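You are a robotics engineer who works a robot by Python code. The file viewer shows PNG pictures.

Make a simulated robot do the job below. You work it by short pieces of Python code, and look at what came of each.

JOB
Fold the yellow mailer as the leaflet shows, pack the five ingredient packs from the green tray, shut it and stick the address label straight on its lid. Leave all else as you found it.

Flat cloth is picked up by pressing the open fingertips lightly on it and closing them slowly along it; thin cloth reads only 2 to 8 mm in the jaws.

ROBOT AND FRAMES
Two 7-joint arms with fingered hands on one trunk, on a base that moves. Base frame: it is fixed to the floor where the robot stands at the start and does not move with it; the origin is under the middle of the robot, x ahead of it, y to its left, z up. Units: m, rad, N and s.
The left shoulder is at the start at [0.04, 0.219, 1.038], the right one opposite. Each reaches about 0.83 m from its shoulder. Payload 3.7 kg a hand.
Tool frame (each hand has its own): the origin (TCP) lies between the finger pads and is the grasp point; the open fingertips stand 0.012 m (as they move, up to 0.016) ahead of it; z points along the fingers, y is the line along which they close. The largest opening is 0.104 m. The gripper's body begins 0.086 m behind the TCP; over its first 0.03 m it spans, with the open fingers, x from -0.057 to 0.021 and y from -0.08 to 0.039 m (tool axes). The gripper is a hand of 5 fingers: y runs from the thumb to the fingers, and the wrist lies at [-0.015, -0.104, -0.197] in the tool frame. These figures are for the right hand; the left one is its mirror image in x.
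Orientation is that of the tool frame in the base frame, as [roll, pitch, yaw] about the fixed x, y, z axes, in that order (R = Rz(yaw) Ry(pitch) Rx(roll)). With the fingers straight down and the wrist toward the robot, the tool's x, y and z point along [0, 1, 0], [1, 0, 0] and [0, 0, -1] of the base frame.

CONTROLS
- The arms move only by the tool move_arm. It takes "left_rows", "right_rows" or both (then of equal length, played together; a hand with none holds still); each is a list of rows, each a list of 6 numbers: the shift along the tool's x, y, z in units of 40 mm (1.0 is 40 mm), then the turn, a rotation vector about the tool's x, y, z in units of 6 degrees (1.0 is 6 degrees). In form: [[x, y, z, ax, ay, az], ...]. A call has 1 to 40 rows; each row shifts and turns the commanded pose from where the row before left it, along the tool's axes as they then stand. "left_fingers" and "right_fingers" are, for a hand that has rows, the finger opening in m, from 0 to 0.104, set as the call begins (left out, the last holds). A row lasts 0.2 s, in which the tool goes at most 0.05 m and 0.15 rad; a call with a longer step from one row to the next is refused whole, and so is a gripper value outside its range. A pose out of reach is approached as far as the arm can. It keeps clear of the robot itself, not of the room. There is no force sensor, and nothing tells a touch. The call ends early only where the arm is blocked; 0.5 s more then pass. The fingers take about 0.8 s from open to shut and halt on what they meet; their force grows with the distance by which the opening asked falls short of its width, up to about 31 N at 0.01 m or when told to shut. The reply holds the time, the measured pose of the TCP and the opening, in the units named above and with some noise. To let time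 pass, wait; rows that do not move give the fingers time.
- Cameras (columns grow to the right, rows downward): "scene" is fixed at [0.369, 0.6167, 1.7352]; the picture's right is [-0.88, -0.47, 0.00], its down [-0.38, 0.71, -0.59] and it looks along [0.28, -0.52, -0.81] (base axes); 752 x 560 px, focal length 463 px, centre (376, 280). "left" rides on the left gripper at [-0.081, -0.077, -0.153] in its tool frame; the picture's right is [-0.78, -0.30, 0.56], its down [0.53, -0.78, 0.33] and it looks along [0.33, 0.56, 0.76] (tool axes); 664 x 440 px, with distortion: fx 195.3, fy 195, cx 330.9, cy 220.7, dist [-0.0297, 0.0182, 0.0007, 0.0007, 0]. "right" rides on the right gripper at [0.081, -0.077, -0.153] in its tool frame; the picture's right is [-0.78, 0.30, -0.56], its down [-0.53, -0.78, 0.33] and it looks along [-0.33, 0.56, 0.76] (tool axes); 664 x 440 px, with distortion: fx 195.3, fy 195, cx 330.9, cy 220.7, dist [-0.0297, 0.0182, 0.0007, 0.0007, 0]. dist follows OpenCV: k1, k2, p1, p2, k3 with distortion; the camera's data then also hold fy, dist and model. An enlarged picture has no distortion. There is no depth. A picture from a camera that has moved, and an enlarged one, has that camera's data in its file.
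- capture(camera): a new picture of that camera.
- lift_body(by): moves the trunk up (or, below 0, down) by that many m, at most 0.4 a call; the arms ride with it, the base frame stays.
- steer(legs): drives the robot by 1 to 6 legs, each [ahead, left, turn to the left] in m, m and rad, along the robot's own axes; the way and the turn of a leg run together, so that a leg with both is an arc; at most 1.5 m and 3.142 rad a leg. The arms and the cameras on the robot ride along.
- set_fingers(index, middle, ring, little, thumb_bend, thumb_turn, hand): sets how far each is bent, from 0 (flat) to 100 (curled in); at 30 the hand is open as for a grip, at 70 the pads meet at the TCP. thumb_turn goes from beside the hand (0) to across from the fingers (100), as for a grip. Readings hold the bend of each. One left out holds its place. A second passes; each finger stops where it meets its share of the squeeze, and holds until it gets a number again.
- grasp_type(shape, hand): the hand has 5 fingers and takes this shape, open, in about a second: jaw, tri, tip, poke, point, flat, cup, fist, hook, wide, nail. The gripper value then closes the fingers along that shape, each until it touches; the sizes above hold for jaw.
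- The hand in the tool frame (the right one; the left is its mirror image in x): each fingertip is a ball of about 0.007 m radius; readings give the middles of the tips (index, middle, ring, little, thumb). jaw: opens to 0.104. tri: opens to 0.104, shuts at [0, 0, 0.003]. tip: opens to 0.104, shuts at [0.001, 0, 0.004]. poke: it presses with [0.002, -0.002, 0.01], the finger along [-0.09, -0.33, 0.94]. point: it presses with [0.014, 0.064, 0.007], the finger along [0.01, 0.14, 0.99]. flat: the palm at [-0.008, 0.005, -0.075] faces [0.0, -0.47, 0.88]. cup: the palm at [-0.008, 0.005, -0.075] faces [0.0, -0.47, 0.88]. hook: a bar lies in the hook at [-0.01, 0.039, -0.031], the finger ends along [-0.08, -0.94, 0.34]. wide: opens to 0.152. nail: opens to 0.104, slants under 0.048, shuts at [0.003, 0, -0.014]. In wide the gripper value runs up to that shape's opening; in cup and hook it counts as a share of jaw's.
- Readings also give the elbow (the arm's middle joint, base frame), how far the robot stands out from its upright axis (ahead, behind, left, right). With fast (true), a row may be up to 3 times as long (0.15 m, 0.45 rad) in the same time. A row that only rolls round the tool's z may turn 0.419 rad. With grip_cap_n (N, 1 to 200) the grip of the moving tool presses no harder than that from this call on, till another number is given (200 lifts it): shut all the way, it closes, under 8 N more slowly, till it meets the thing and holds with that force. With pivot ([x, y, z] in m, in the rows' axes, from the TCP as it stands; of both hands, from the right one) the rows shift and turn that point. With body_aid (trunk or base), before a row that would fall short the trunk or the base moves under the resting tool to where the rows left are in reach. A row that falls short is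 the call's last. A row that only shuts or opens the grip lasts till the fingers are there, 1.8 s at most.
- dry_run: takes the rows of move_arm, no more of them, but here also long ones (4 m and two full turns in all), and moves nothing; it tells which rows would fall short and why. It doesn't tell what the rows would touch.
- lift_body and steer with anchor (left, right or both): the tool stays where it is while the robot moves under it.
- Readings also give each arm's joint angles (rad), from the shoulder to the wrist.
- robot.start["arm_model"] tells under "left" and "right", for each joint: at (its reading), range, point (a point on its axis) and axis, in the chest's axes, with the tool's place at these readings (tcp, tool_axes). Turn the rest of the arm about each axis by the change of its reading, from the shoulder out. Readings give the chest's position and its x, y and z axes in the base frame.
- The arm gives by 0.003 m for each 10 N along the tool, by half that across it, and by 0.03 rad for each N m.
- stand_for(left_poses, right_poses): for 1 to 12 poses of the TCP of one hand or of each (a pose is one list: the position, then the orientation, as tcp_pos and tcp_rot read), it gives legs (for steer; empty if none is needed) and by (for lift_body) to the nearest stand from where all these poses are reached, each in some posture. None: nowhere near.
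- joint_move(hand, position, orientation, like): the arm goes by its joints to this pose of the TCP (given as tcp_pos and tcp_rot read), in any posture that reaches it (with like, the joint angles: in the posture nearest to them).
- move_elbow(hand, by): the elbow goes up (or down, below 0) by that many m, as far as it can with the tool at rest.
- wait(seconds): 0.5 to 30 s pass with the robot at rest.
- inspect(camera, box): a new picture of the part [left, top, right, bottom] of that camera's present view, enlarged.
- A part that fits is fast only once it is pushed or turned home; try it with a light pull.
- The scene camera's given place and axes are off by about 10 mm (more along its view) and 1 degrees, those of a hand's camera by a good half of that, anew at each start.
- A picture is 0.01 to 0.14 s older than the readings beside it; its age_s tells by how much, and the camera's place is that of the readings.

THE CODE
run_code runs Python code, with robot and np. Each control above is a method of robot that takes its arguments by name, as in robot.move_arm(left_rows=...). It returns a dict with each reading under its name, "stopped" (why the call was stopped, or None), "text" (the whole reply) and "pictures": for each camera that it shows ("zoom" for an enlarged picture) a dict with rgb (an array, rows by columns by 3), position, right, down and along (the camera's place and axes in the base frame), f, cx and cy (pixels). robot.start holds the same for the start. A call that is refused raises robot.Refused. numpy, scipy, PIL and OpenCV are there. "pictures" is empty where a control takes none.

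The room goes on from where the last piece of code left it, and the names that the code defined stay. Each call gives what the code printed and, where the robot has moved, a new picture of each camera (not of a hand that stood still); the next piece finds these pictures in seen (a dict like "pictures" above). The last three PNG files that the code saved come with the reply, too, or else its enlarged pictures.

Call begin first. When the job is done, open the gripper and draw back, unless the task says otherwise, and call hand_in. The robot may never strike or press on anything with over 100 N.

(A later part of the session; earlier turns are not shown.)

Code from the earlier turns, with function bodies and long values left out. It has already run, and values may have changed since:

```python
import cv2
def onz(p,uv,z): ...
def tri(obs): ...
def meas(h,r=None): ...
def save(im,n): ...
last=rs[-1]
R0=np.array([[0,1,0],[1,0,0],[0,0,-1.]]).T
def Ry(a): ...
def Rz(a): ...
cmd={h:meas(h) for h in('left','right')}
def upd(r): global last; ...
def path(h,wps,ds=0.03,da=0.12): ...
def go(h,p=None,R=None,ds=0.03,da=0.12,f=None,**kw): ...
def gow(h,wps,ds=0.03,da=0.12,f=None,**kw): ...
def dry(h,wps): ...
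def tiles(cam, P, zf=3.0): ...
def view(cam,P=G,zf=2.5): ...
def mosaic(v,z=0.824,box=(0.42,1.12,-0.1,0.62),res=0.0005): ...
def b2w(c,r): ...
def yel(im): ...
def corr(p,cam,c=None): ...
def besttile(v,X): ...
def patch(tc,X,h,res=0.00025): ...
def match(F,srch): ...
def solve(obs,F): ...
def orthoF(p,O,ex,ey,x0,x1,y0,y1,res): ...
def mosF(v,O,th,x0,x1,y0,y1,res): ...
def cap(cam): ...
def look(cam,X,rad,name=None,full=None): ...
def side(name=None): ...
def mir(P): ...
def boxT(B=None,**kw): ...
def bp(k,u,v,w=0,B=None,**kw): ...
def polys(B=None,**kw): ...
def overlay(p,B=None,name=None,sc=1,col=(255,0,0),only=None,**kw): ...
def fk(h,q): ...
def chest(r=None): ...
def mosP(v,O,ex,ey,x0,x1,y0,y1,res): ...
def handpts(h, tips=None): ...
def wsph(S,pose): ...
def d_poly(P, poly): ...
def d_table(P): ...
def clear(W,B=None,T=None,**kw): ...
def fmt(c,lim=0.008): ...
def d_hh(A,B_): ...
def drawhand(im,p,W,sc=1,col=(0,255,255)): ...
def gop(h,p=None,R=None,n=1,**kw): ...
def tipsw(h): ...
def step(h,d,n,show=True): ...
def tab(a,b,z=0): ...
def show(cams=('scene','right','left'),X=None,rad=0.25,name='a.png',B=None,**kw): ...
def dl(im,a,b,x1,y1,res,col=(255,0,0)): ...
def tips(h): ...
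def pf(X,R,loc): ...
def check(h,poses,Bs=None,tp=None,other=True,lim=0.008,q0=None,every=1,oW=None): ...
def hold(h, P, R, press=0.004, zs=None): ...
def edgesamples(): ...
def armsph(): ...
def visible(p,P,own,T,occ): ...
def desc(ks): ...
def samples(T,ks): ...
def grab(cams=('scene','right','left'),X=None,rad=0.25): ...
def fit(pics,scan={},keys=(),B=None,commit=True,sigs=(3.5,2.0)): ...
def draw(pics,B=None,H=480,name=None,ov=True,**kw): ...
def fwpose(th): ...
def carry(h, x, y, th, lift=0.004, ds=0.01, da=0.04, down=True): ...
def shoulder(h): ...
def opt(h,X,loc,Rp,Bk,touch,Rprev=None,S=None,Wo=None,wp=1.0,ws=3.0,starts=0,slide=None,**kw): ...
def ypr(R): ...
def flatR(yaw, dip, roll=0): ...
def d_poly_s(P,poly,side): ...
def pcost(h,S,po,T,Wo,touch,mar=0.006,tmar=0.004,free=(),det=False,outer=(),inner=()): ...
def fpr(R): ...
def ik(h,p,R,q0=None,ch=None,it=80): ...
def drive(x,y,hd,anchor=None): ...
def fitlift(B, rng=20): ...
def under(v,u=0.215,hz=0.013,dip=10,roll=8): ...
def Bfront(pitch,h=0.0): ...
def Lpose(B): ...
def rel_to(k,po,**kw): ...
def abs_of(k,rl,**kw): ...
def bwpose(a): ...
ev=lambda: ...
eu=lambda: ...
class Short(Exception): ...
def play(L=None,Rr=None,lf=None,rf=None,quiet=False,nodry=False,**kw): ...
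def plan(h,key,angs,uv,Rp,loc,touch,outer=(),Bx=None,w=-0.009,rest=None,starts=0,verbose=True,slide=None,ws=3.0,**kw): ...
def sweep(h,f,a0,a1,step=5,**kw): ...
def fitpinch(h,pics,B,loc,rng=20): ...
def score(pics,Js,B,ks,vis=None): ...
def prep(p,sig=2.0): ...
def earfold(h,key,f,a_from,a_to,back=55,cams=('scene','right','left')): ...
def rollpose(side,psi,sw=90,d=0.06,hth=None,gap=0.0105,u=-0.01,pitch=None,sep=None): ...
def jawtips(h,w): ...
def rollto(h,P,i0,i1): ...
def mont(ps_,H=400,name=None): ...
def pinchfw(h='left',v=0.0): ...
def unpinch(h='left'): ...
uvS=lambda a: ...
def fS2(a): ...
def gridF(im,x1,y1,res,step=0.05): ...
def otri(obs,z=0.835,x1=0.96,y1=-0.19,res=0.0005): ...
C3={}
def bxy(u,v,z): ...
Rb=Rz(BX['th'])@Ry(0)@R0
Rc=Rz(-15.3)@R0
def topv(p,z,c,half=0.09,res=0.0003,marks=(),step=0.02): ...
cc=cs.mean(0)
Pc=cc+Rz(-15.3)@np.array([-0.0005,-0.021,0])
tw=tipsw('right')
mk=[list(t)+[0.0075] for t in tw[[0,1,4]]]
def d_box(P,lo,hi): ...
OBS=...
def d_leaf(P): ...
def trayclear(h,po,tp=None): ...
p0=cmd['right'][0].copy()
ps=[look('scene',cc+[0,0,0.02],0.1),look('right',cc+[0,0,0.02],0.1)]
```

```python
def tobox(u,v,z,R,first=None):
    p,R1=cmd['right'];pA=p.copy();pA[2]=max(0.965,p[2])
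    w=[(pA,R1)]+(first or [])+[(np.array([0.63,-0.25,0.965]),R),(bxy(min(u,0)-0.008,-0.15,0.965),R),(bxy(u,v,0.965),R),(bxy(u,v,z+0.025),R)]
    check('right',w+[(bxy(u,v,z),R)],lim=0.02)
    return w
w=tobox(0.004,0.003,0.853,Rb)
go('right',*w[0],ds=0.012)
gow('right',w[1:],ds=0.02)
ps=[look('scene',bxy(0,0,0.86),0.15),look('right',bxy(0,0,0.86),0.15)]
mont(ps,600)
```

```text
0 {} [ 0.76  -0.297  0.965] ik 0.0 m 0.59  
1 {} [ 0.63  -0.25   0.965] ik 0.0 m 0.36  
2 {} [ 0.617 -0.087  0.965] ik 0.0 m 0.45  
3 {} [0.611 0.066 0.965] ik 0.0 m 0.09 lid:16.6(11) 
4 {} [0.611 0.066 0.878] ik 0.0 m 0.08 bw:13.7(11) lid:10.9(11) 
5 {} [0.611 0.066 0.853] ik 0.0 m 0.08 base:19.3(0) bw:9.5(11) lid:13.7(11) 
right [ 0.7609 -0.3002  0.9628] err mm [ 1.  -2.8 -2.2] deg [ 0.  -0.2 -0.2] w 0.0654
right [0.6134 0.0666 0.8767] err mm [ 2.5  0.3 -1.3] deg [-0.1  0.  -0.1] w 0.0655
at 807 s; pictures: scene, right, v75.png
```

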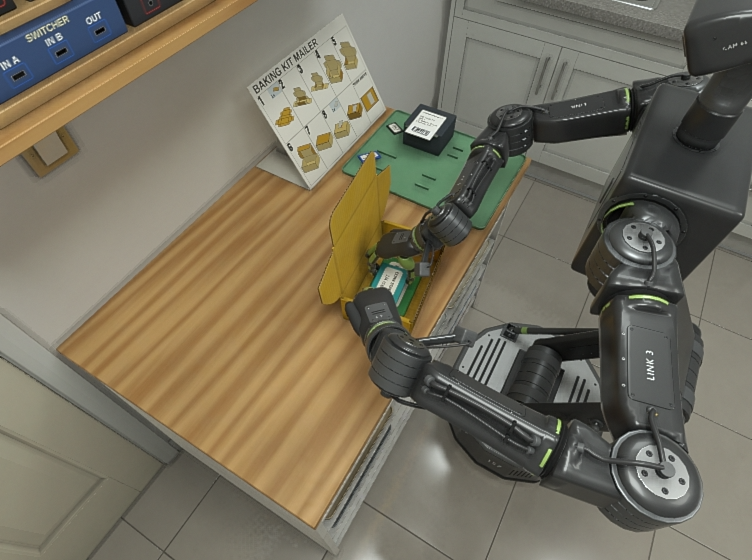

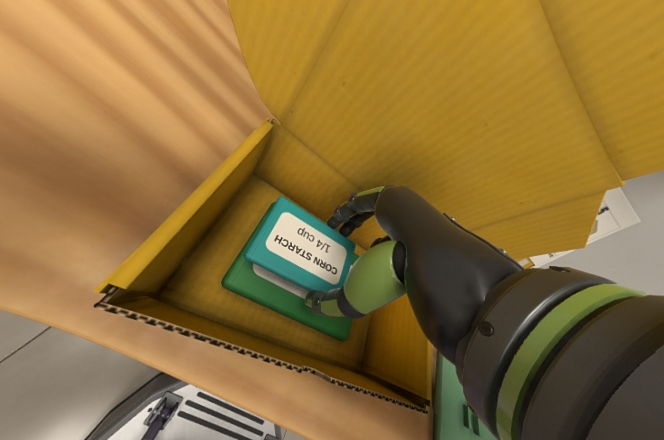

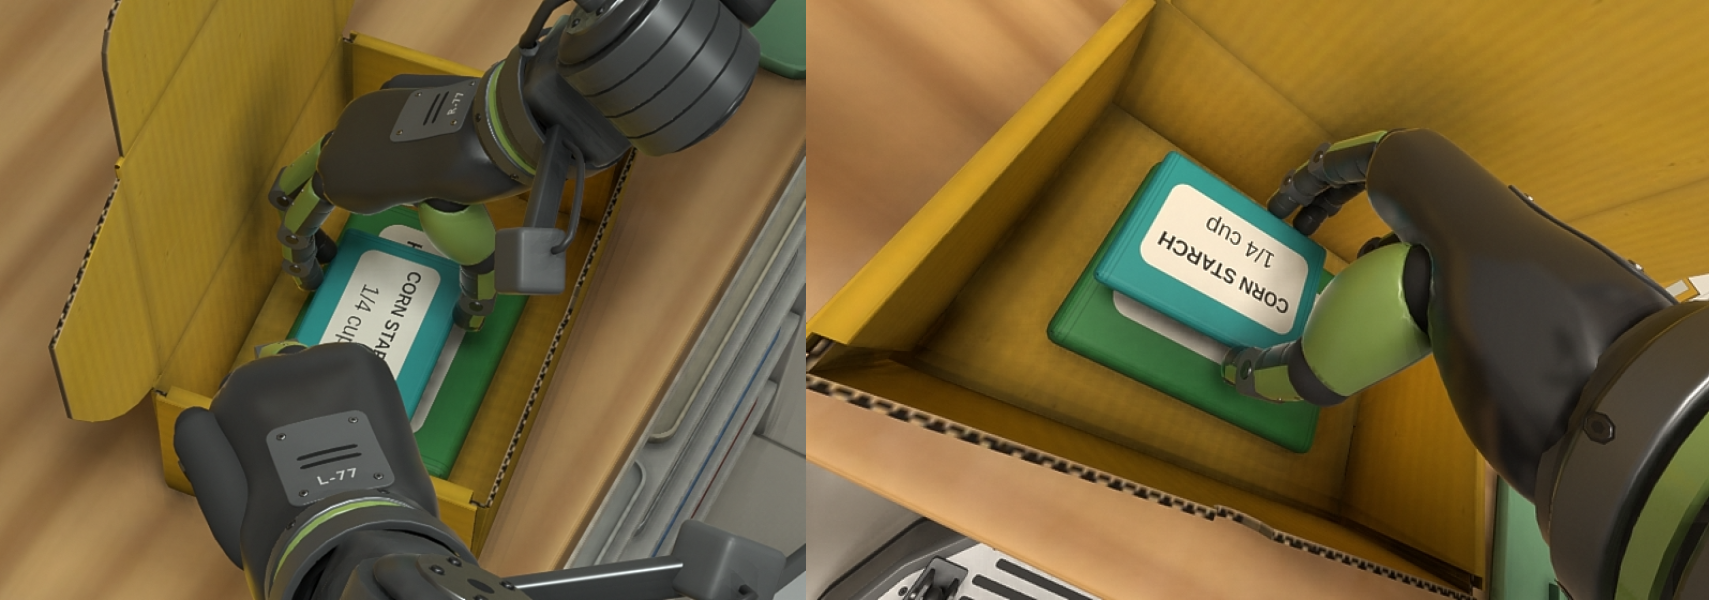

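```python
go('right',bxy(0.001,0.003,0.853),Rb,ds=0.006)
go('right',f=0.078)
go('right',bxy(0.0,0.003,0.965),Rb,ds=0.015)
ps=[look('right',bxy(0,0,0.86),0.13)]
sg=np.array(C3['sugar']);print(sg)
sc=sg.mean(0);d=(sg[0]+sg[3])/2-(sg[1]+sg[2])/2;ys=np.degrees(np.arctan2(d[1],d[0]));pit=np.degrees(np.arcsin(-d[2]/np.linalg.norm(d)));print(sc,ys,pit,np.linalg.norm(d))
Rs=Rz(ys)@Ry(pit)@R0
w=[(bxy(-0.012,-0.15,0.975),Rb),(np.array([0.60,-0.30,0.975]),Rz(ys/2)@R0),(sc+[0,0,0.07],Rs)]
check('right',w+[(sc,Rs)],lim=0.02)
print(dry('right',w+[(sc+[0,0,0.0],Rs)]))
mont(ps,600)
```

```text
right [0.6111 0.0661 0.851 ] err mm [ 3.1  0.1 -2. ] deg [-0.1 -0.2 -0.2] w 0.0662
right [0.6108 0.0662 0.8511] err mm [ 2.8  0.2 -1.9] deg [-0.  -0.1 -0.1] w 0.0788
right [0.6083 0.0681 0.9645] err mm [ 1.3  2.2 -0.5] deg [-0.  -0.2 -0.1] w 0.0788
[[ 0.6197 -0.4403  0.8311]
 [ 0.5747 -0.4171  0.8382]
 [ 0.5364 -0.4916  0.8413]
 [ 0.5825 -0.5139  0.8316]]
[ 0.5784 -0.4657  0.8356] -26.595973964257603 9.344648934875698 0.051638542298028424
0 {} [ 0.613 -0.087  0.975] ik 0.0 m 0.41  
1 {} [ 0.6   -0.3    0.975] ik 0.0 m 0.23  
2 {} [ 0.578 -0.466  0.906] ik 0.0 m 0.32  
3 {} [ 0.578 -0.466  0.836] ik 0.0 m 0.41 table:-3.6(1) 
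every row is in reach
right fingertips at the last pose, as now bent (base frame): [[0.622, -0.478, 0.823], [0.614, -0.494, 0.823], [0.568, -0.489, 0.89], [0.564, -0.499, 0.897], [0.536, -0.445, 0.839]]
at 812 s; pictures: scene, right, v76.png
```

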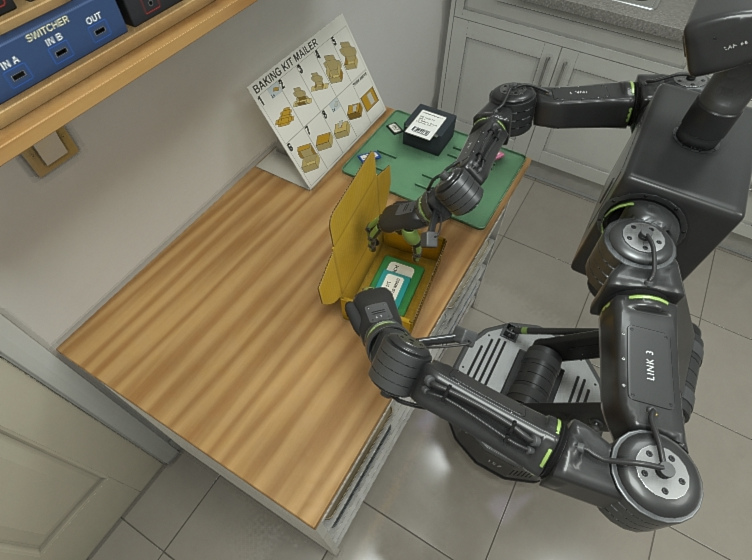

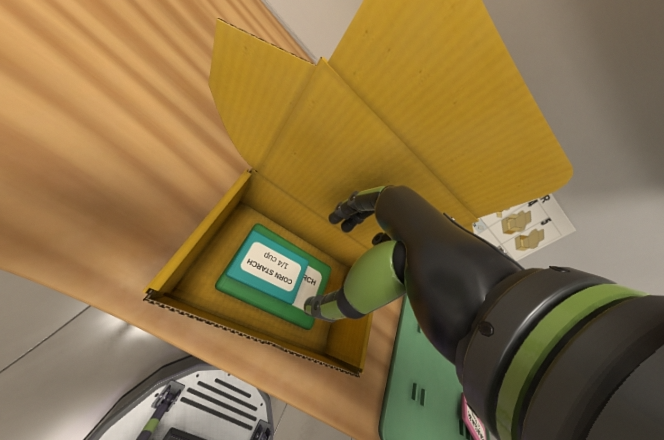

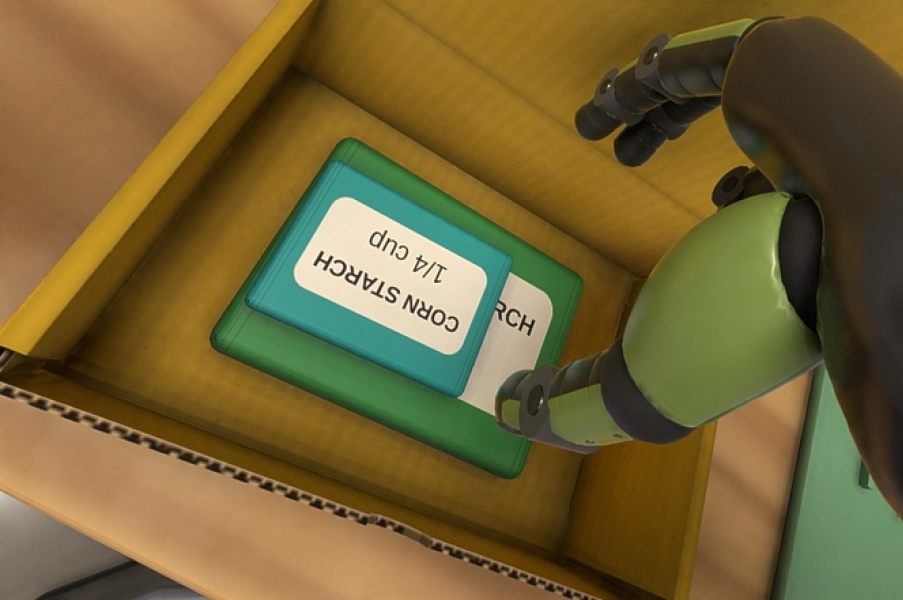

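```python
Rs=Rz(ys)@Ry(4)@R0
gow('right',w[:2]+[(sc+[0,0,0.07],Rs)],f=0.068)
gop('right',sc+[0,0,0.04],Rs)
ps=[look('scene',sc,0.08),look('right',sc,0.09)]
tw=tipsw('right');print(tw)
mk=[list(t)+[0.0075] for t in tw[[0,1,4]]]+[list(c) for c in sg]
save(np.hstack([cv2.resize(ps[0]['rgb'],(700,521))[:,:600].repeat(1,0) if 0 else cv2.resize(ps[0]['rgb'],(806,600))[:,100:706],topv(ps[0],0.835,sc,marks=mk),topv(ps[1],0.835,sc,marks=mk)]),'a.png')
```

```text
right [ 0.5758 -0.4665  0.9054] err mm [-2.6 -0.8 -0.2] deg [-0.3 -0.2 -0.3] w 0.0687
right [ 0.5781 -0.4664  0.8747] err mm [-0.3 -0.7 -0.9] deg [ 0.1  0.2 -0.2] w 0.0687
[[ 0.6185 -0.4764  0.8673]
 [ 0.6107 -0.4924  0.8675]
 [ 0.5642 -0.4871  0.9302]
 [ 0.558  -0.4969  0.9371]
 [ 0.5413 -0.4476  0.8752]]
at 819 s; pictures: scene, right, a.png
```

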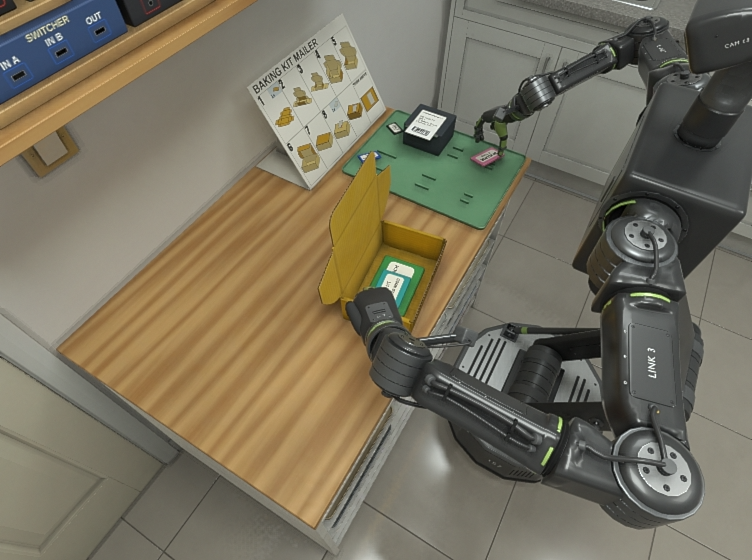

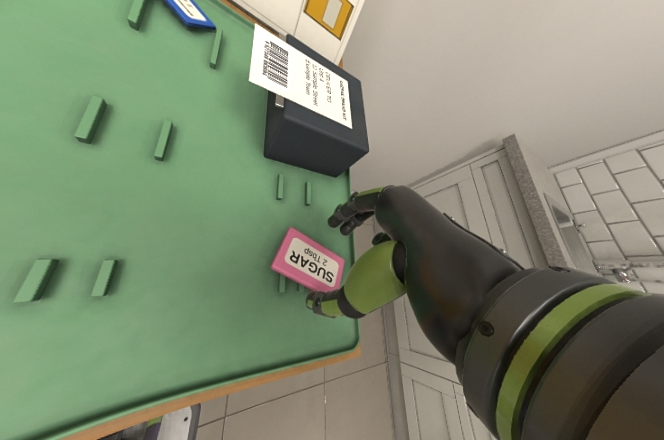

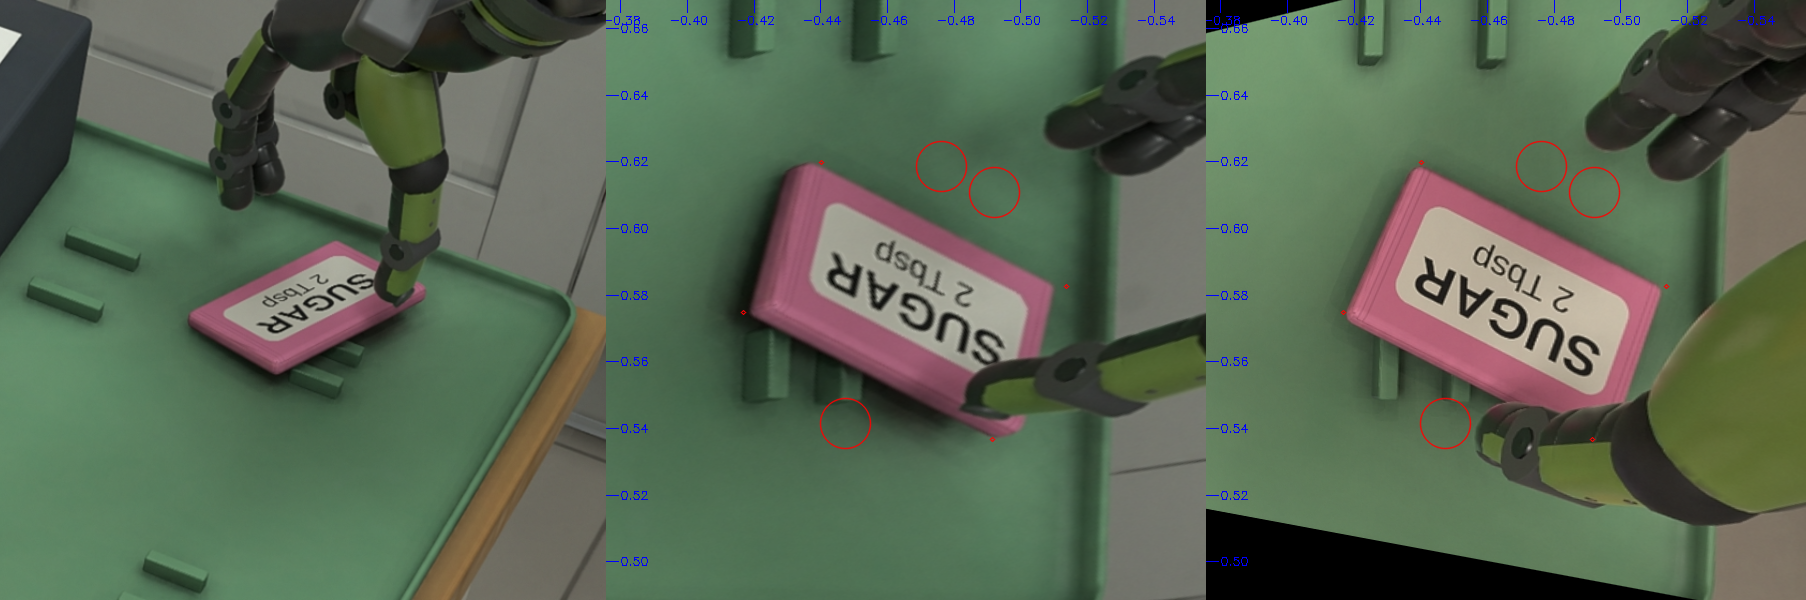

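```python
p0=cmd['right'][0]+Rz(ys)@np.array([-0.001,-0.006,0]);p0[2]=0.84
go('right',p0+[0,0,0.02],Rs,ds=0.008)
go('right',p0,Rs,ds=0.006)
print(tipsw('right'))
go('right',f=0.025,grip_cap_n=8)
print(tipsw('right'))
go('right',cmd['right'][0]+[0,0,0.03],Rs,ds=0.006)
ps=[look('scene',sc+[0,0,0.02],0.08),look('right',sc+[0,0,0.02],0.08)]
mont(ps,600)
```

```text
right [ 0.5752 -0.472   0.8597] err mm [ 0.4 -1.3 -0.3] deg [ 0.1  0.2 -0.2] w 0.0687
right [ 0.5744 -0.4722  0.8409] err mm [-0.4 -1.5  0.9] deg [ 0.1  0.2 -0.2] w 0.0687
[[ 0.6148 -0.4822  0.8335]
 [ 0.607  -0.4982  0.8337]
 [ 0.5605 -0.4929  0.8964]
 [ 0.5543 -0.5027  0.9033]
 [ 0.5376 -0.4534  0.8414]]
right [ 0.5746 -0.4712  0.8405] err mm [-0.2 -0.5  0.5] deg [ 0.  -0.1 -0.3] w 0.0485
[[ 0.6051 -0.4777  0.8339]
 [ 0.5975 -0.4934  0.8348]
 [ 0.5609 -0.492   0.9025]
 [ 0.5562 -0.5007  0.9081]
 [ 0.5435 -0.4552  0.8401]]
right [ 0.5756 -0.4708  0.8709] err mm [ 0.8 -0.1  0.9] deg [ 0.1  0.  -0.3] w 0.0439
at 823 s; pictures: scene, right, v77.png
```

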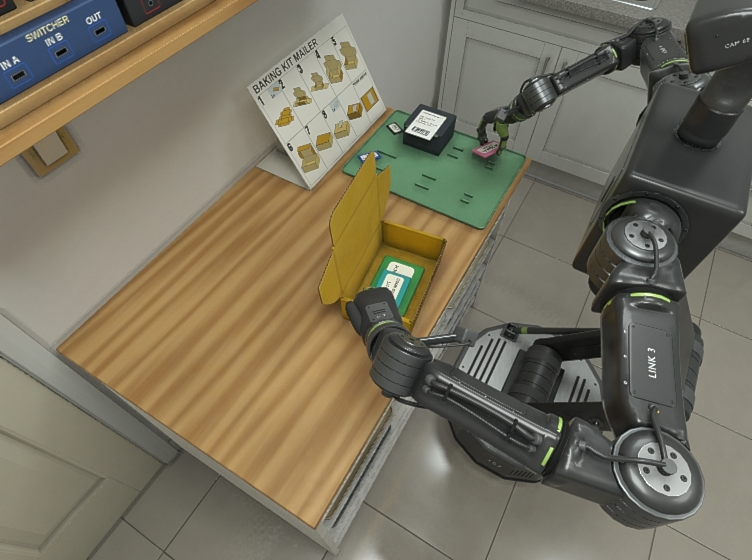

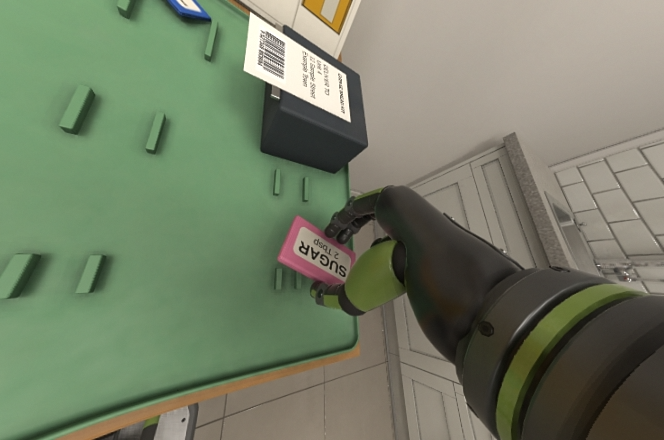

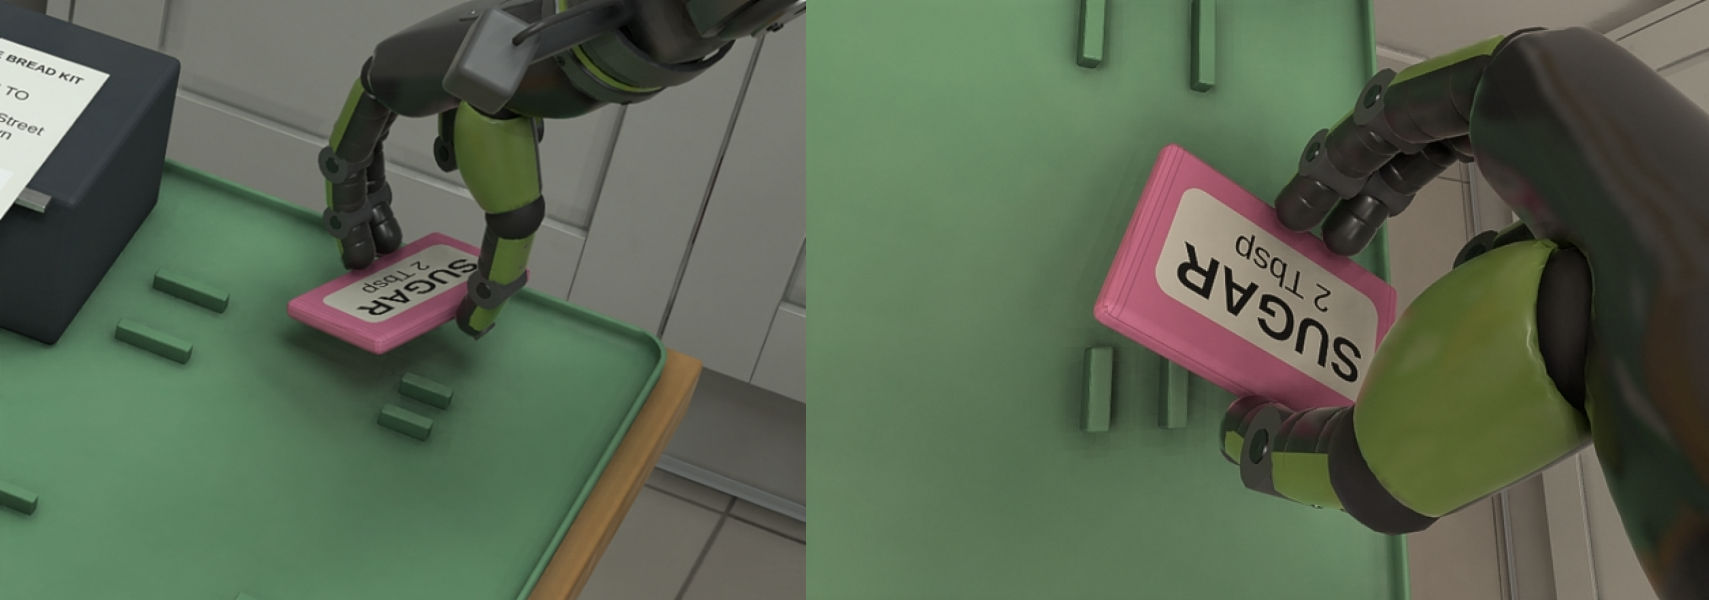

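```python
p0=cmd['right'][0].copy()
go('right',np.array([0.595,-0.372,0.862]),Rs,ds=0.008)
print(tipsw('right'))
X=meas('right')[0]
ps=[look('scene',X,0.06),look('right',X,0.07)]
mont(ps,600)
```

```text
right [ 0.5934 -0.373   0.8625] err mm [-1.6 -1.   0.5] deg [ 0.1  0.2 -0.3] w 0.0428
[[ 0.6212 -0.3783  0.8559]
 [ 0.6158 -0.3938  0.8563]
 [ 0.583  -0.3957  0.928 ]
 [ 0.5748 -0.4061  0.9324]
 [ 0.5649 -0.3574  0.8615]]
at 826 s; pictures: scene, right, v78.png
```

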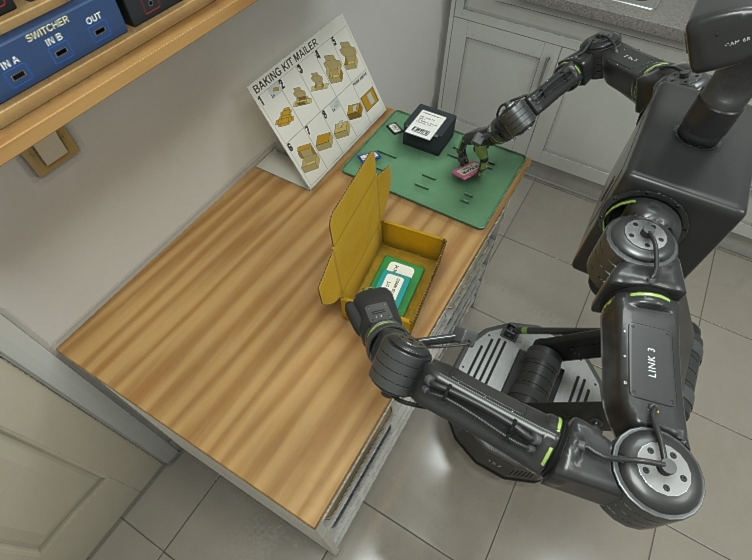

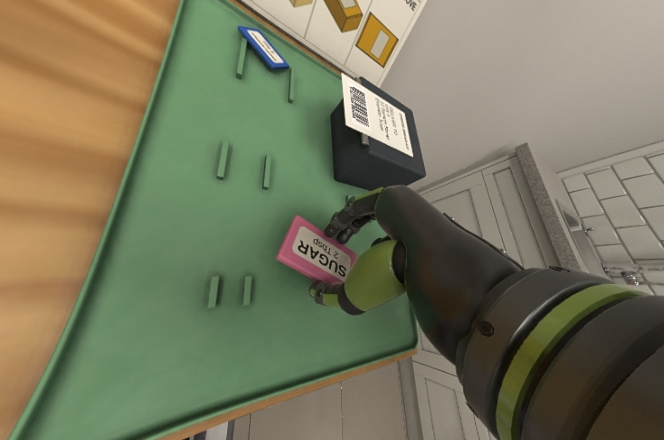

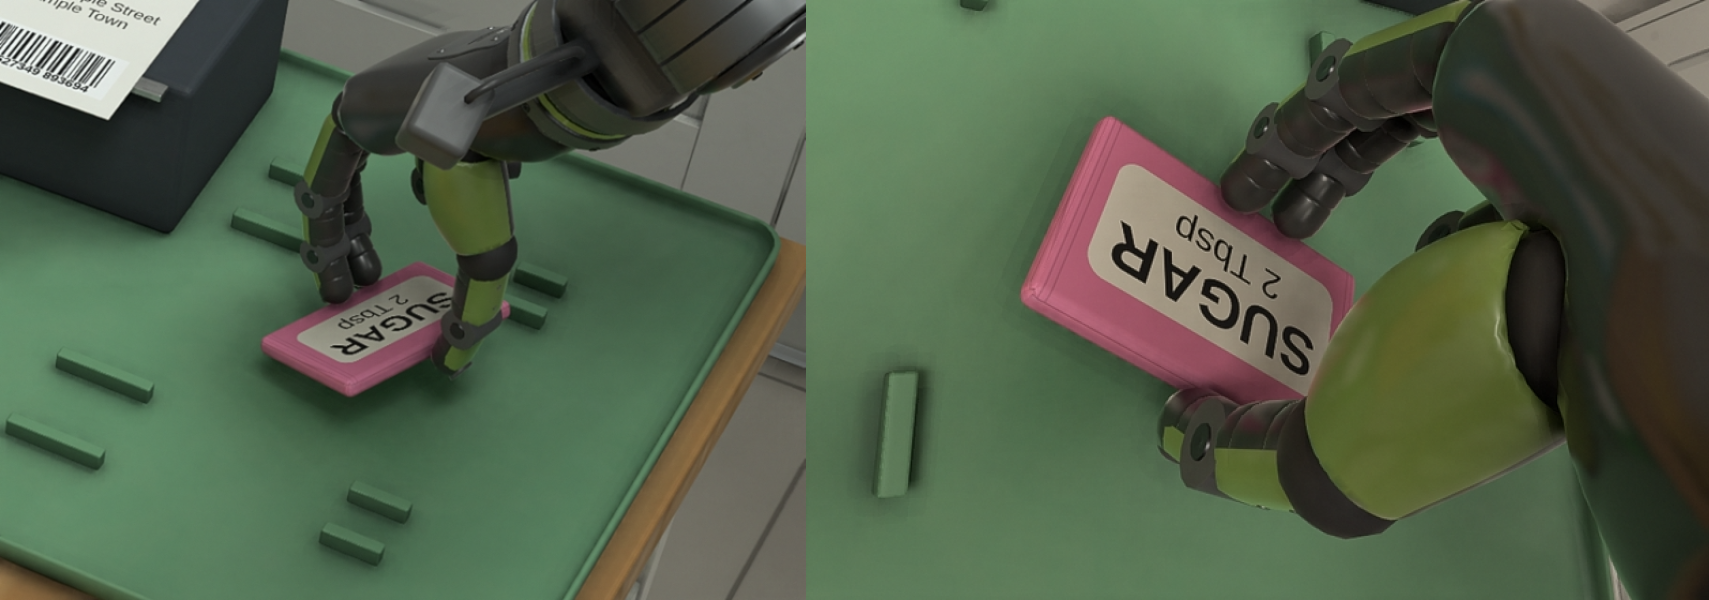

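```python
def m2(ps,H,*pts):
    # points in montage pixels, one per picture -> triangulate
    off=0;obs=[]
    for p,q in zip(ps,pts):
        s=H/p['rgb'].shape[0];w=int(round(p['rgb'].shape[1]*s))
        if q is not None: obs.append((p,((q[0]-off)/s,q[1]/s)))
        off+=w
    X,e=tri(obs);return X.round(4),round(max(e)*1000,1)
print([p['rgb'].shape for p in ps])
print(m2(ps,600,(264,341),(1110,118)),m2(ps,600,(352,385),(1026,293)),m2(ps,600,(419,263),(1353,277)))
```

```text
[(560, 752, 3), (441, 664, 3)]
(array([ 0.6387, -0.341 ,  0.8491]), 0.1) (array([ 0.5936, -0.3159,  0.8663]), 0.3) (array([ 0.6018, -0.4134,  0.8496]), 0.3)
at 826 s; pictures: none, as the robot has not moved
```

```python
Rs2=Rz(ys)@Ry(-7)@R0
go('right',np.array([0.595,-0.372,0.850]),Rs2,ds=0.006,da=0.06)
go('right',np.array([0.595,-0.372,0.8405]),Rs2,ds=0.005)
print(tipsw('right'))
go('right',f=0.068)
Rs0=Rz(ys)@R0
go('right',np.array([0.597,-0.373,0.865]),Rs0,ds=0.008)
X=np.array([0.597,-0.37,0.83])
ps=[look('scene',X,0.06),look('right',X,0.07)]
tw=tipsw('right');print(tw)
mk=[list(t)+[0.0075] for t in tw[[0,1,4]]]
save(np.hstack([cv2.resize(ps[0]['rgb'],(806,600))[:,100:706],topv(ps[0],0.8315,X,marks=mk),topv(ps[1],0.8315,X,marks=mk)]),'a.png')
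```

```text
right [ 0.5939 -0.3731  0.851 ] err mm [-1.1 -1.1  1. ] deg [ 0.5  0.1 -0.3] w 0.0428
right [ 0.5959 -0.3722  0.84  ] err mm [ 0.9 -0.2 -0.5] deg [ 0.5  0.1 -0.1] w 0.0431
[[ 0.6236 -0.3777  0.839 ]
 [ 0.6184 -0.3936  0.8401]
 [ 0.5744 -0.3897  0.9044]
 [ 0.5655 -0.3998  0.9081]
 [ 0.5678 -0.3585  0.8333]]
right [ 0.5955 -0.3729  0.8403] err mm [ 0.5 -0.9 -0.2] deg [ 0.5  0.3 -0.3] w 0.0721
right [ 0.5973 -0.3747  0.8636] err mm [ 0.3 -1.7 -1.4] deg [ 0.2  0.  -0.3] w 0.0699
[[ 0.6382 -0.3856  0.8606]
 [ 0.6292 -0.4014  0.8598]
 [ 0.5796 -0.3943  0.9191]
 [ 0.5731 -0.4031  0.9258]
 [ 0.5605 -0.3557  0.8606]]
at 832 s; pictures: scene, right, a.png
```

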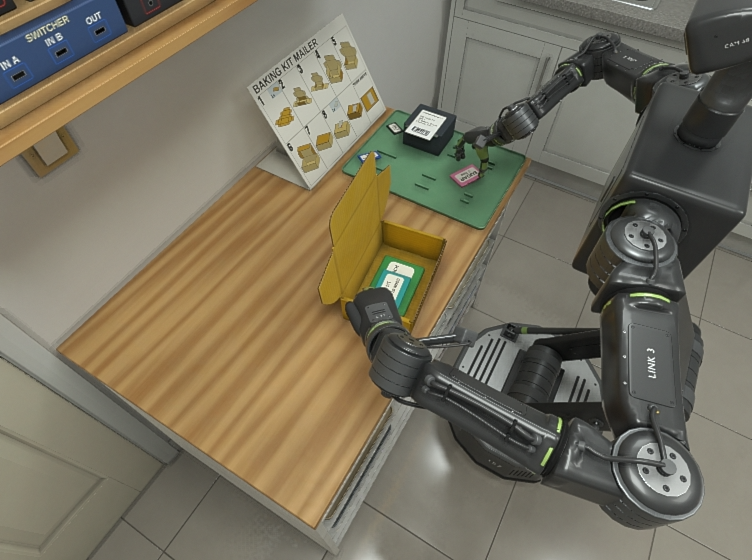

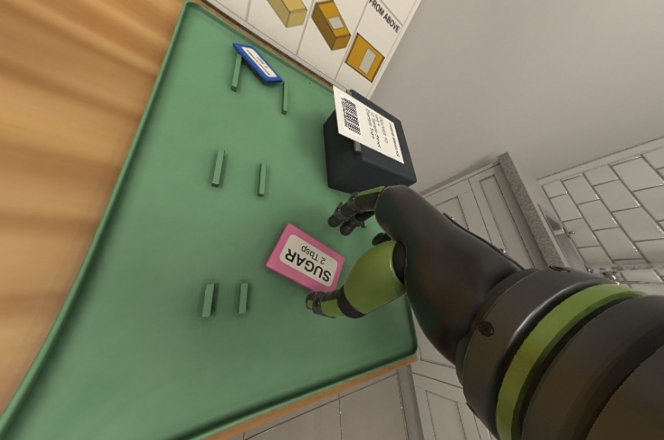

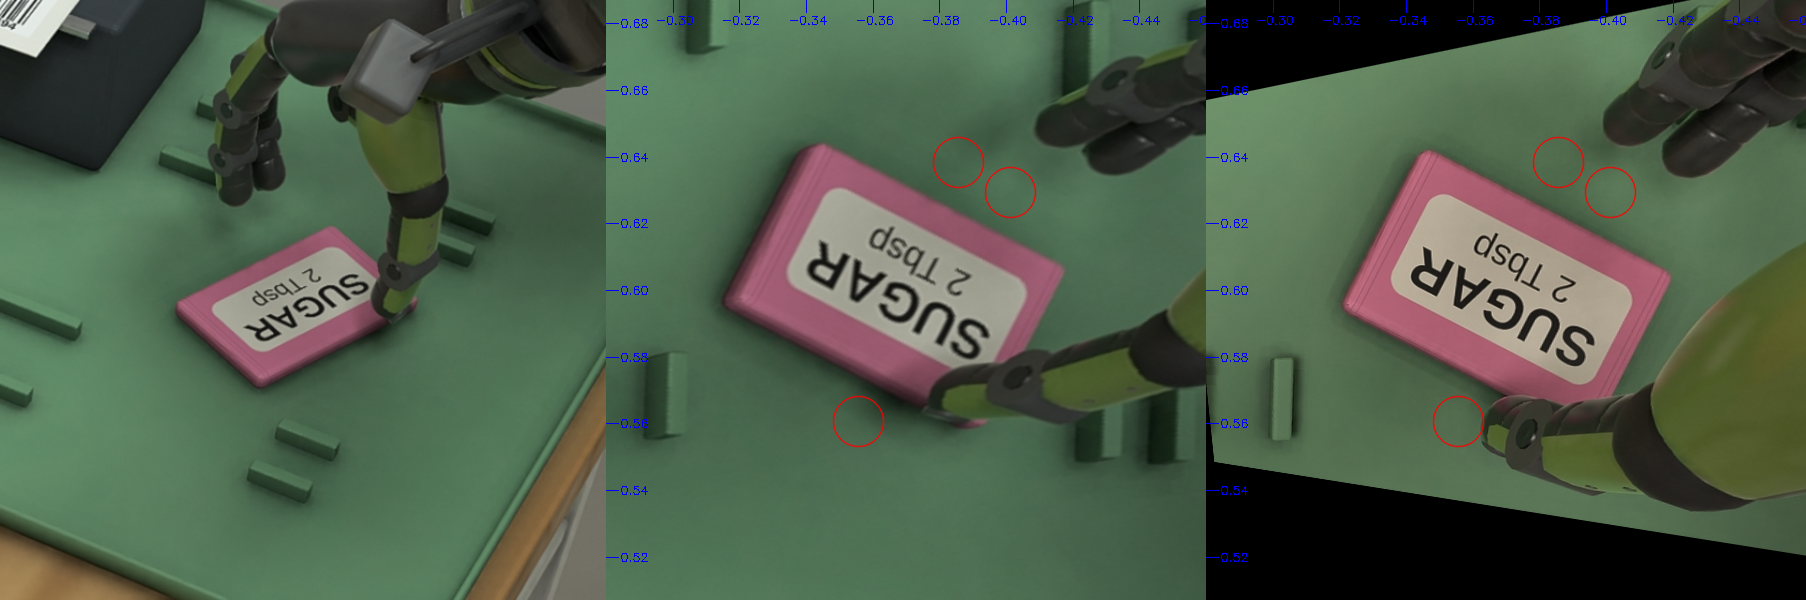

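```python
p0=np.array([0.5995,-0.3725,0.845])
go('right',p0,Rs0,ds=0.008)
for z in (0.836,0.8325):
    p0[2]=z;go('right',p0,Rs0,ds=0.005);print(tipsw('right')[[0,1,4],2])
go('right',f=0.025,grip_cap_n=6)
print(tipsw('right'))
go('right',cmd['right'][0]+[0,0,0.025],Rs0,ds=0.006)
upd(robot.wait(seconds=1.5));print(last['right_grip_width'])
X=meas('right')[0]
ps=[look('scene',X,0.06),look('right',X,0.07)]
mont(ps,600)
```

```text
right [ 0.6006 -0.3735  0.844 ] err mm [ 1.1 -1.  -1. ] deg [ 0.1  0.  -0.3] w 0.0699
right [ 0.6012 -0.3733  0.8361] err mm [ 1.7 -0.8  0.1] deg [ 0.1 -0.2 -0.4] w 0.0697
[0.8332 0.8325 0.8329]
right [ 0.6002 -0.3744  0.8353] err mm [ 0.7 -1.9  2.8] deg [-0.1 -0.3 -0.4] w 0.0696
[0.8325 0.8318 0.832 ]
right [ 0.6027 -0.3733  0.8365] err mm [ 3.2 -0.8  4. ] deg [ 0.  -0.4 -0.3] w 0.0503
[[ 0.6328 -0.3777  0.8317]
 [ 0.6244 -0.3949  0.8327]
 [ 0.5846 -0.3927  0.892 ]
 [ 0.5779 -0.4015  0.8986]
 [ 0.5697 -0.3569  0.8319]]
right [ 0.5988 -0.3738  0.8591] err mm [-0.7 -1.3  1.6] deg [ 0.   0.1 -0.1] w 0.049
0.049
at 838 s; pictures: scene, right, v79.png
```

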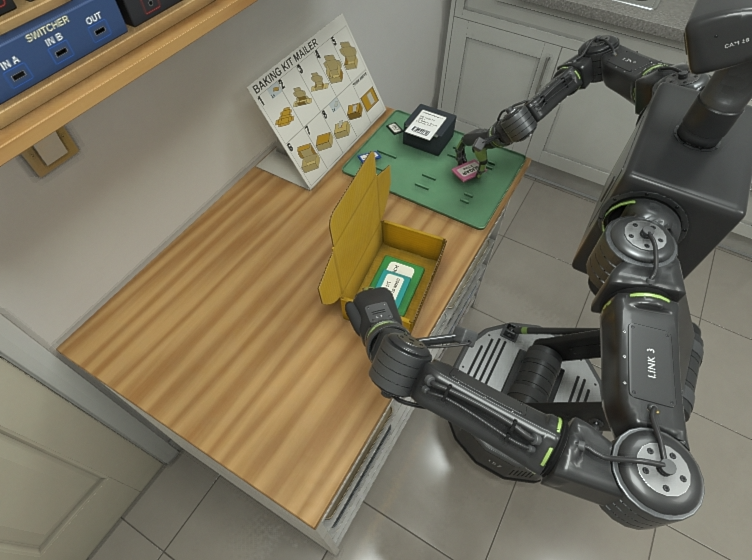

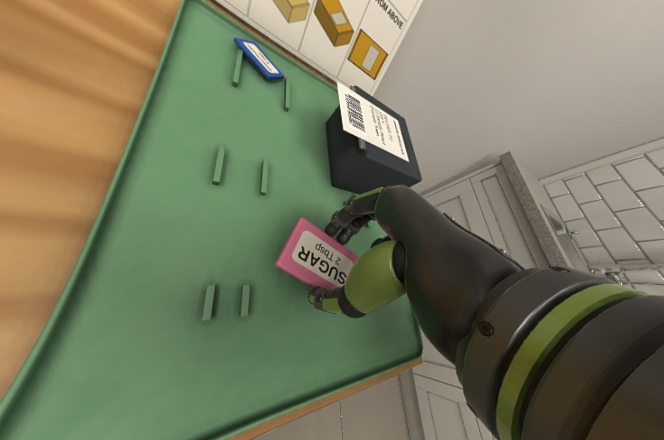

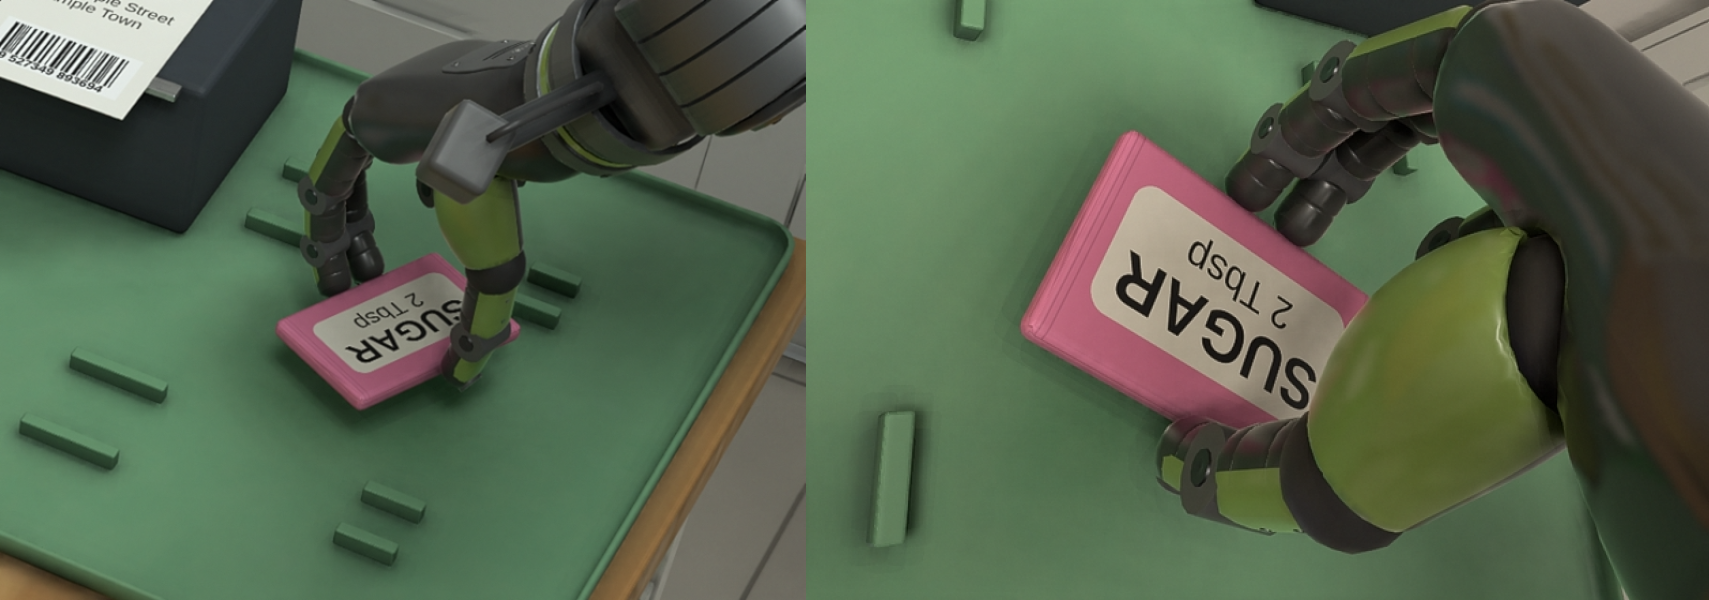

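```python
w=tobox(0.001,0.018,0.861,Rb)
go('right',*w[0],ds=0.012)
gow('right',w[1:],ds=0.02)
if last['right_grip_width']>0.044:
    go('right',bxy(0.001,0.018,0.861),Rb,ds=0.006)
    go('right',f=0.062)
    go('right',bxy(0.0,0.012,0.965),Rb,ds=0.015)
ps=[look('scene',bxy(0,0,0.86),0.13),look('right',bxy(0,0,0.86),0.13)]
mont(ps,600)
```

```text
0 {} [ 0.6   -0.372  0.965] ik 0.0 m 0.22  
1 {} [ 0.63  -0.25   0.965] ik 0.0 m 0.37  
2 {} [ 0.617 -0.087  0.965] ik 0.0 m 0.47  
3 {} [0.606 0.081 0.965] ik 0.0 m 0.04  
4 {} [0.606 0.081 0.886] ik 0.0 m 0.03 lid:19.3(11) 
5 {} [0.606 0.081 0.861] ik 0.0 m 0.03 bw:17.9(11) lid:19.1(11) 
right [ 0.6007 -0.373   0.9643] err mm [ 1.2 -0.5 -0.7] deg [ 0.   0.1 -0.1] w 0.0483
right [0.6051 0.0812 0.8885] err mm [-1.1  0.3  2.5] deg [ 0.3  0.1 -0.1] w 0.0488
right [0.6072 0.0807 0.8633] err mm [ 1.  -0.2  2.3] deg [ 0.3  0.1 -0.1] w 0.0484
right [0.607  0.0807 0.8637] err mm [ 0.8 -0.2  2.7] deg [ 0.3  0.1 -0.1] w 0.0629
right [0.6052 0.0734 0.9674] err mm [-0.7 -1.4  2.4] deg [ 0.3  0.1 -0.1] w 0.0628
at 851 s; pictures: scene, right, v80.png
```

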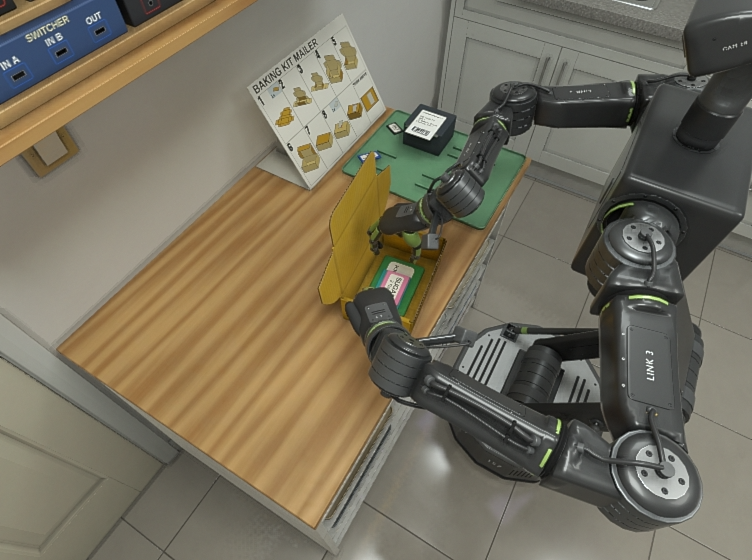

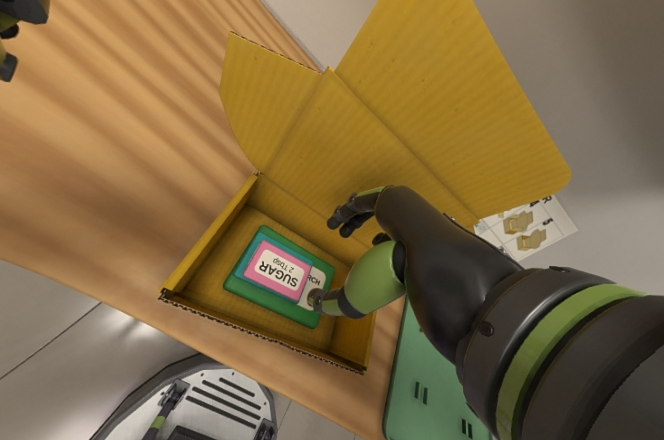

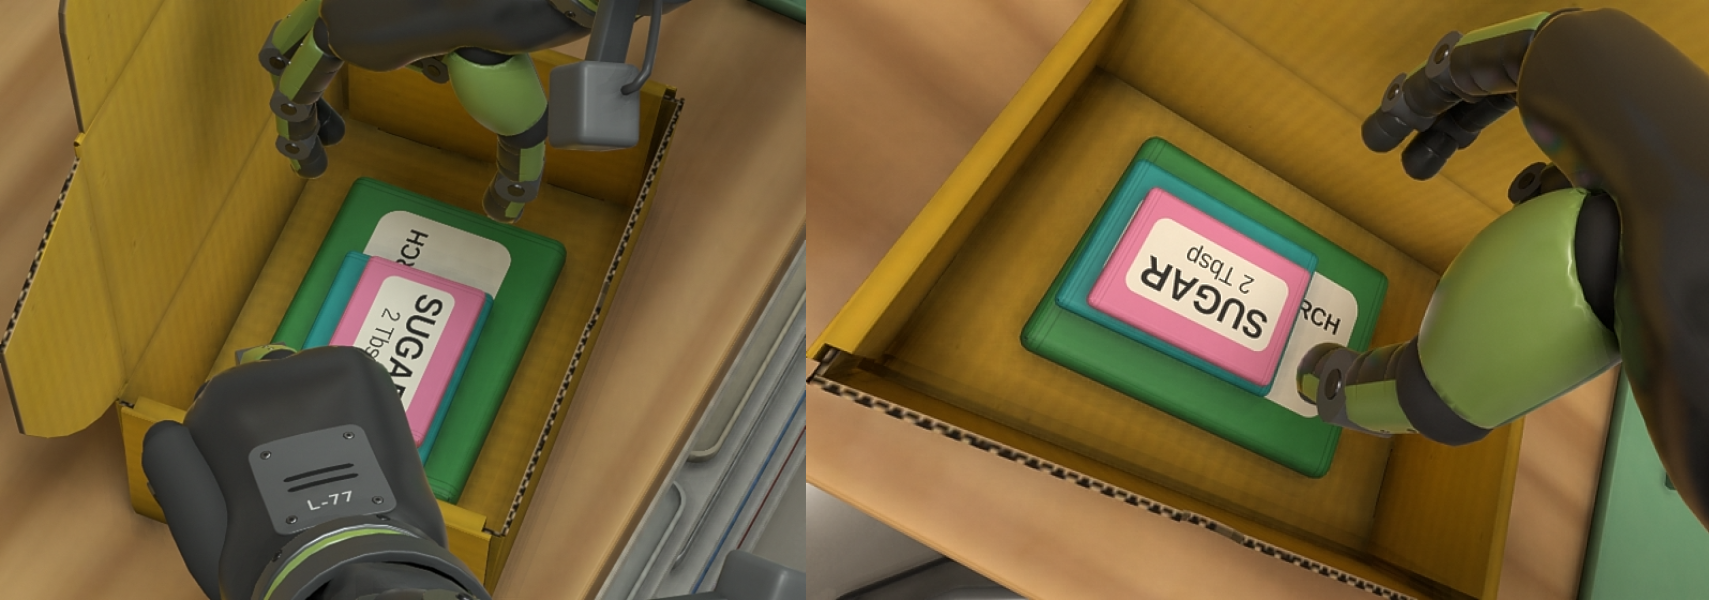

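```python
p=corr(cap('scene'),'scene')
for uv in [(530,160),(560,172),(595,190)]: print(onz(p,uv,0.0))
print(last['stands out'],last['robot x, y, heading'],last['chest position'],last['trunk travel left (down, up)'])
bpk=np.array(C3['bp']);sa=np.array(C3['salt']);print(bpk,sa)
```

```text
[ 0.549  -1.4695  0.    ]
[ 0.3799 -1.4589  0.    ]
[ 0.1836 -1.4185  0.    ]
[0.491, 0.326, 0.602, 0.284] [0.1811, -0.148, -0.023] [0.1815, -0.1416, 1.1878] [-0.426, 0.045]
[[ 0.9128 -0.2931  0.8282]
 [ 0.8811 -0.2685  0.8365]
 [ 0.8461 -0.3135  0.8348]
 [ 0.8756 -0.3382  0.8277]] [[ 0.9057 -0.4565  0.8283]
 [ 0.8659 -0.4329  0.8261]
 [ 0.8484 -0.4613  0.8266]
 [ 0.8887 -0.4855  0.8292]]
at 851 s; pictures: none, as the robot has not moved
```

```python
gow('right',[(bxy(-0.012,-0.15,0.985),Rb),(np.array([0.58,-0.28,1.0]),Rz(-20)@R0)])
pl,Rl=cmd['left'];print(pl,ypr(Rl))
check('left',[(pl+[0,-d,0],Rl) for d in (0,0.05,0.1,0.15)],other=False,lim=0.06)
drive(0.181,-0.148,27)
drive(0.172,-0.31,27)
upd(robot.grasp_type(shape='nail',hand='right'))
for f in (0.06,0.048,0.04,0.033,0.02):
    go('right',f=f,quiet=True,grip_cap_n=200);print(f,last['right_grip_width'],tips('right')[[0,1,4]].round(4).tolist())
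print(shoulder('right'),meas('right')[0])
```

```text
right [ 0.58   -0.2798  1.0023] err mm [0.  0.2 2.3] deg [ 0.6 -0.1 -0.2] w 0.0628
[0.5396 0.2674 1.0306] [-46. -15.  -0.]
0 {} [0.54  0.267 1.031] ik 0.0 m 0.58  
1 {} [0.54  0.217 1.031] ik 0.0 m 0.44  
2 {} [0.54  0.167 1.031] ik 0.0 m 0.30  
3 {} [0.54  0.117 1.031] ik 0.0 m 0.18  
robot [0.1788, -0.1474, 0.461]
robot [0.1723, -0.3083, 0.471]
0.06 0.06 [[0.0008, 0.037, -0.0055], [-0.0092, -0.0021, -0.0463], [-0.0003, -0.0382, -0.0061]]
0.048 0.0479 [[0.0008, 0.0313, -0.0136], [-0.0096, -0.004, -0.0471], [0.0013, -0.0323, -0.0139]]
0.04 0.0405 [[0.0029, 0.0278, -0.0135], [-0.0096, -0.004, -0.0471], [0.001, -0.0273, -0.0153]]
0.033 0.0331 [[0.0021, 0.0226, -0.0139], [-0.0096, -0.004, -0.0471], [0.0015, -0.0247, -0.0153]]
0.02 0.0208 [[0.0027, 0.017, -0.0144], [-0.0096, -0.004, -0.0471], [0.0035, -0.018, -0.0148]]
[ 0.3074 -0.4846  1.1878] [ 0.5907 -0.2374  1.0001]
at 866 s; pictures: scene, right, left
```

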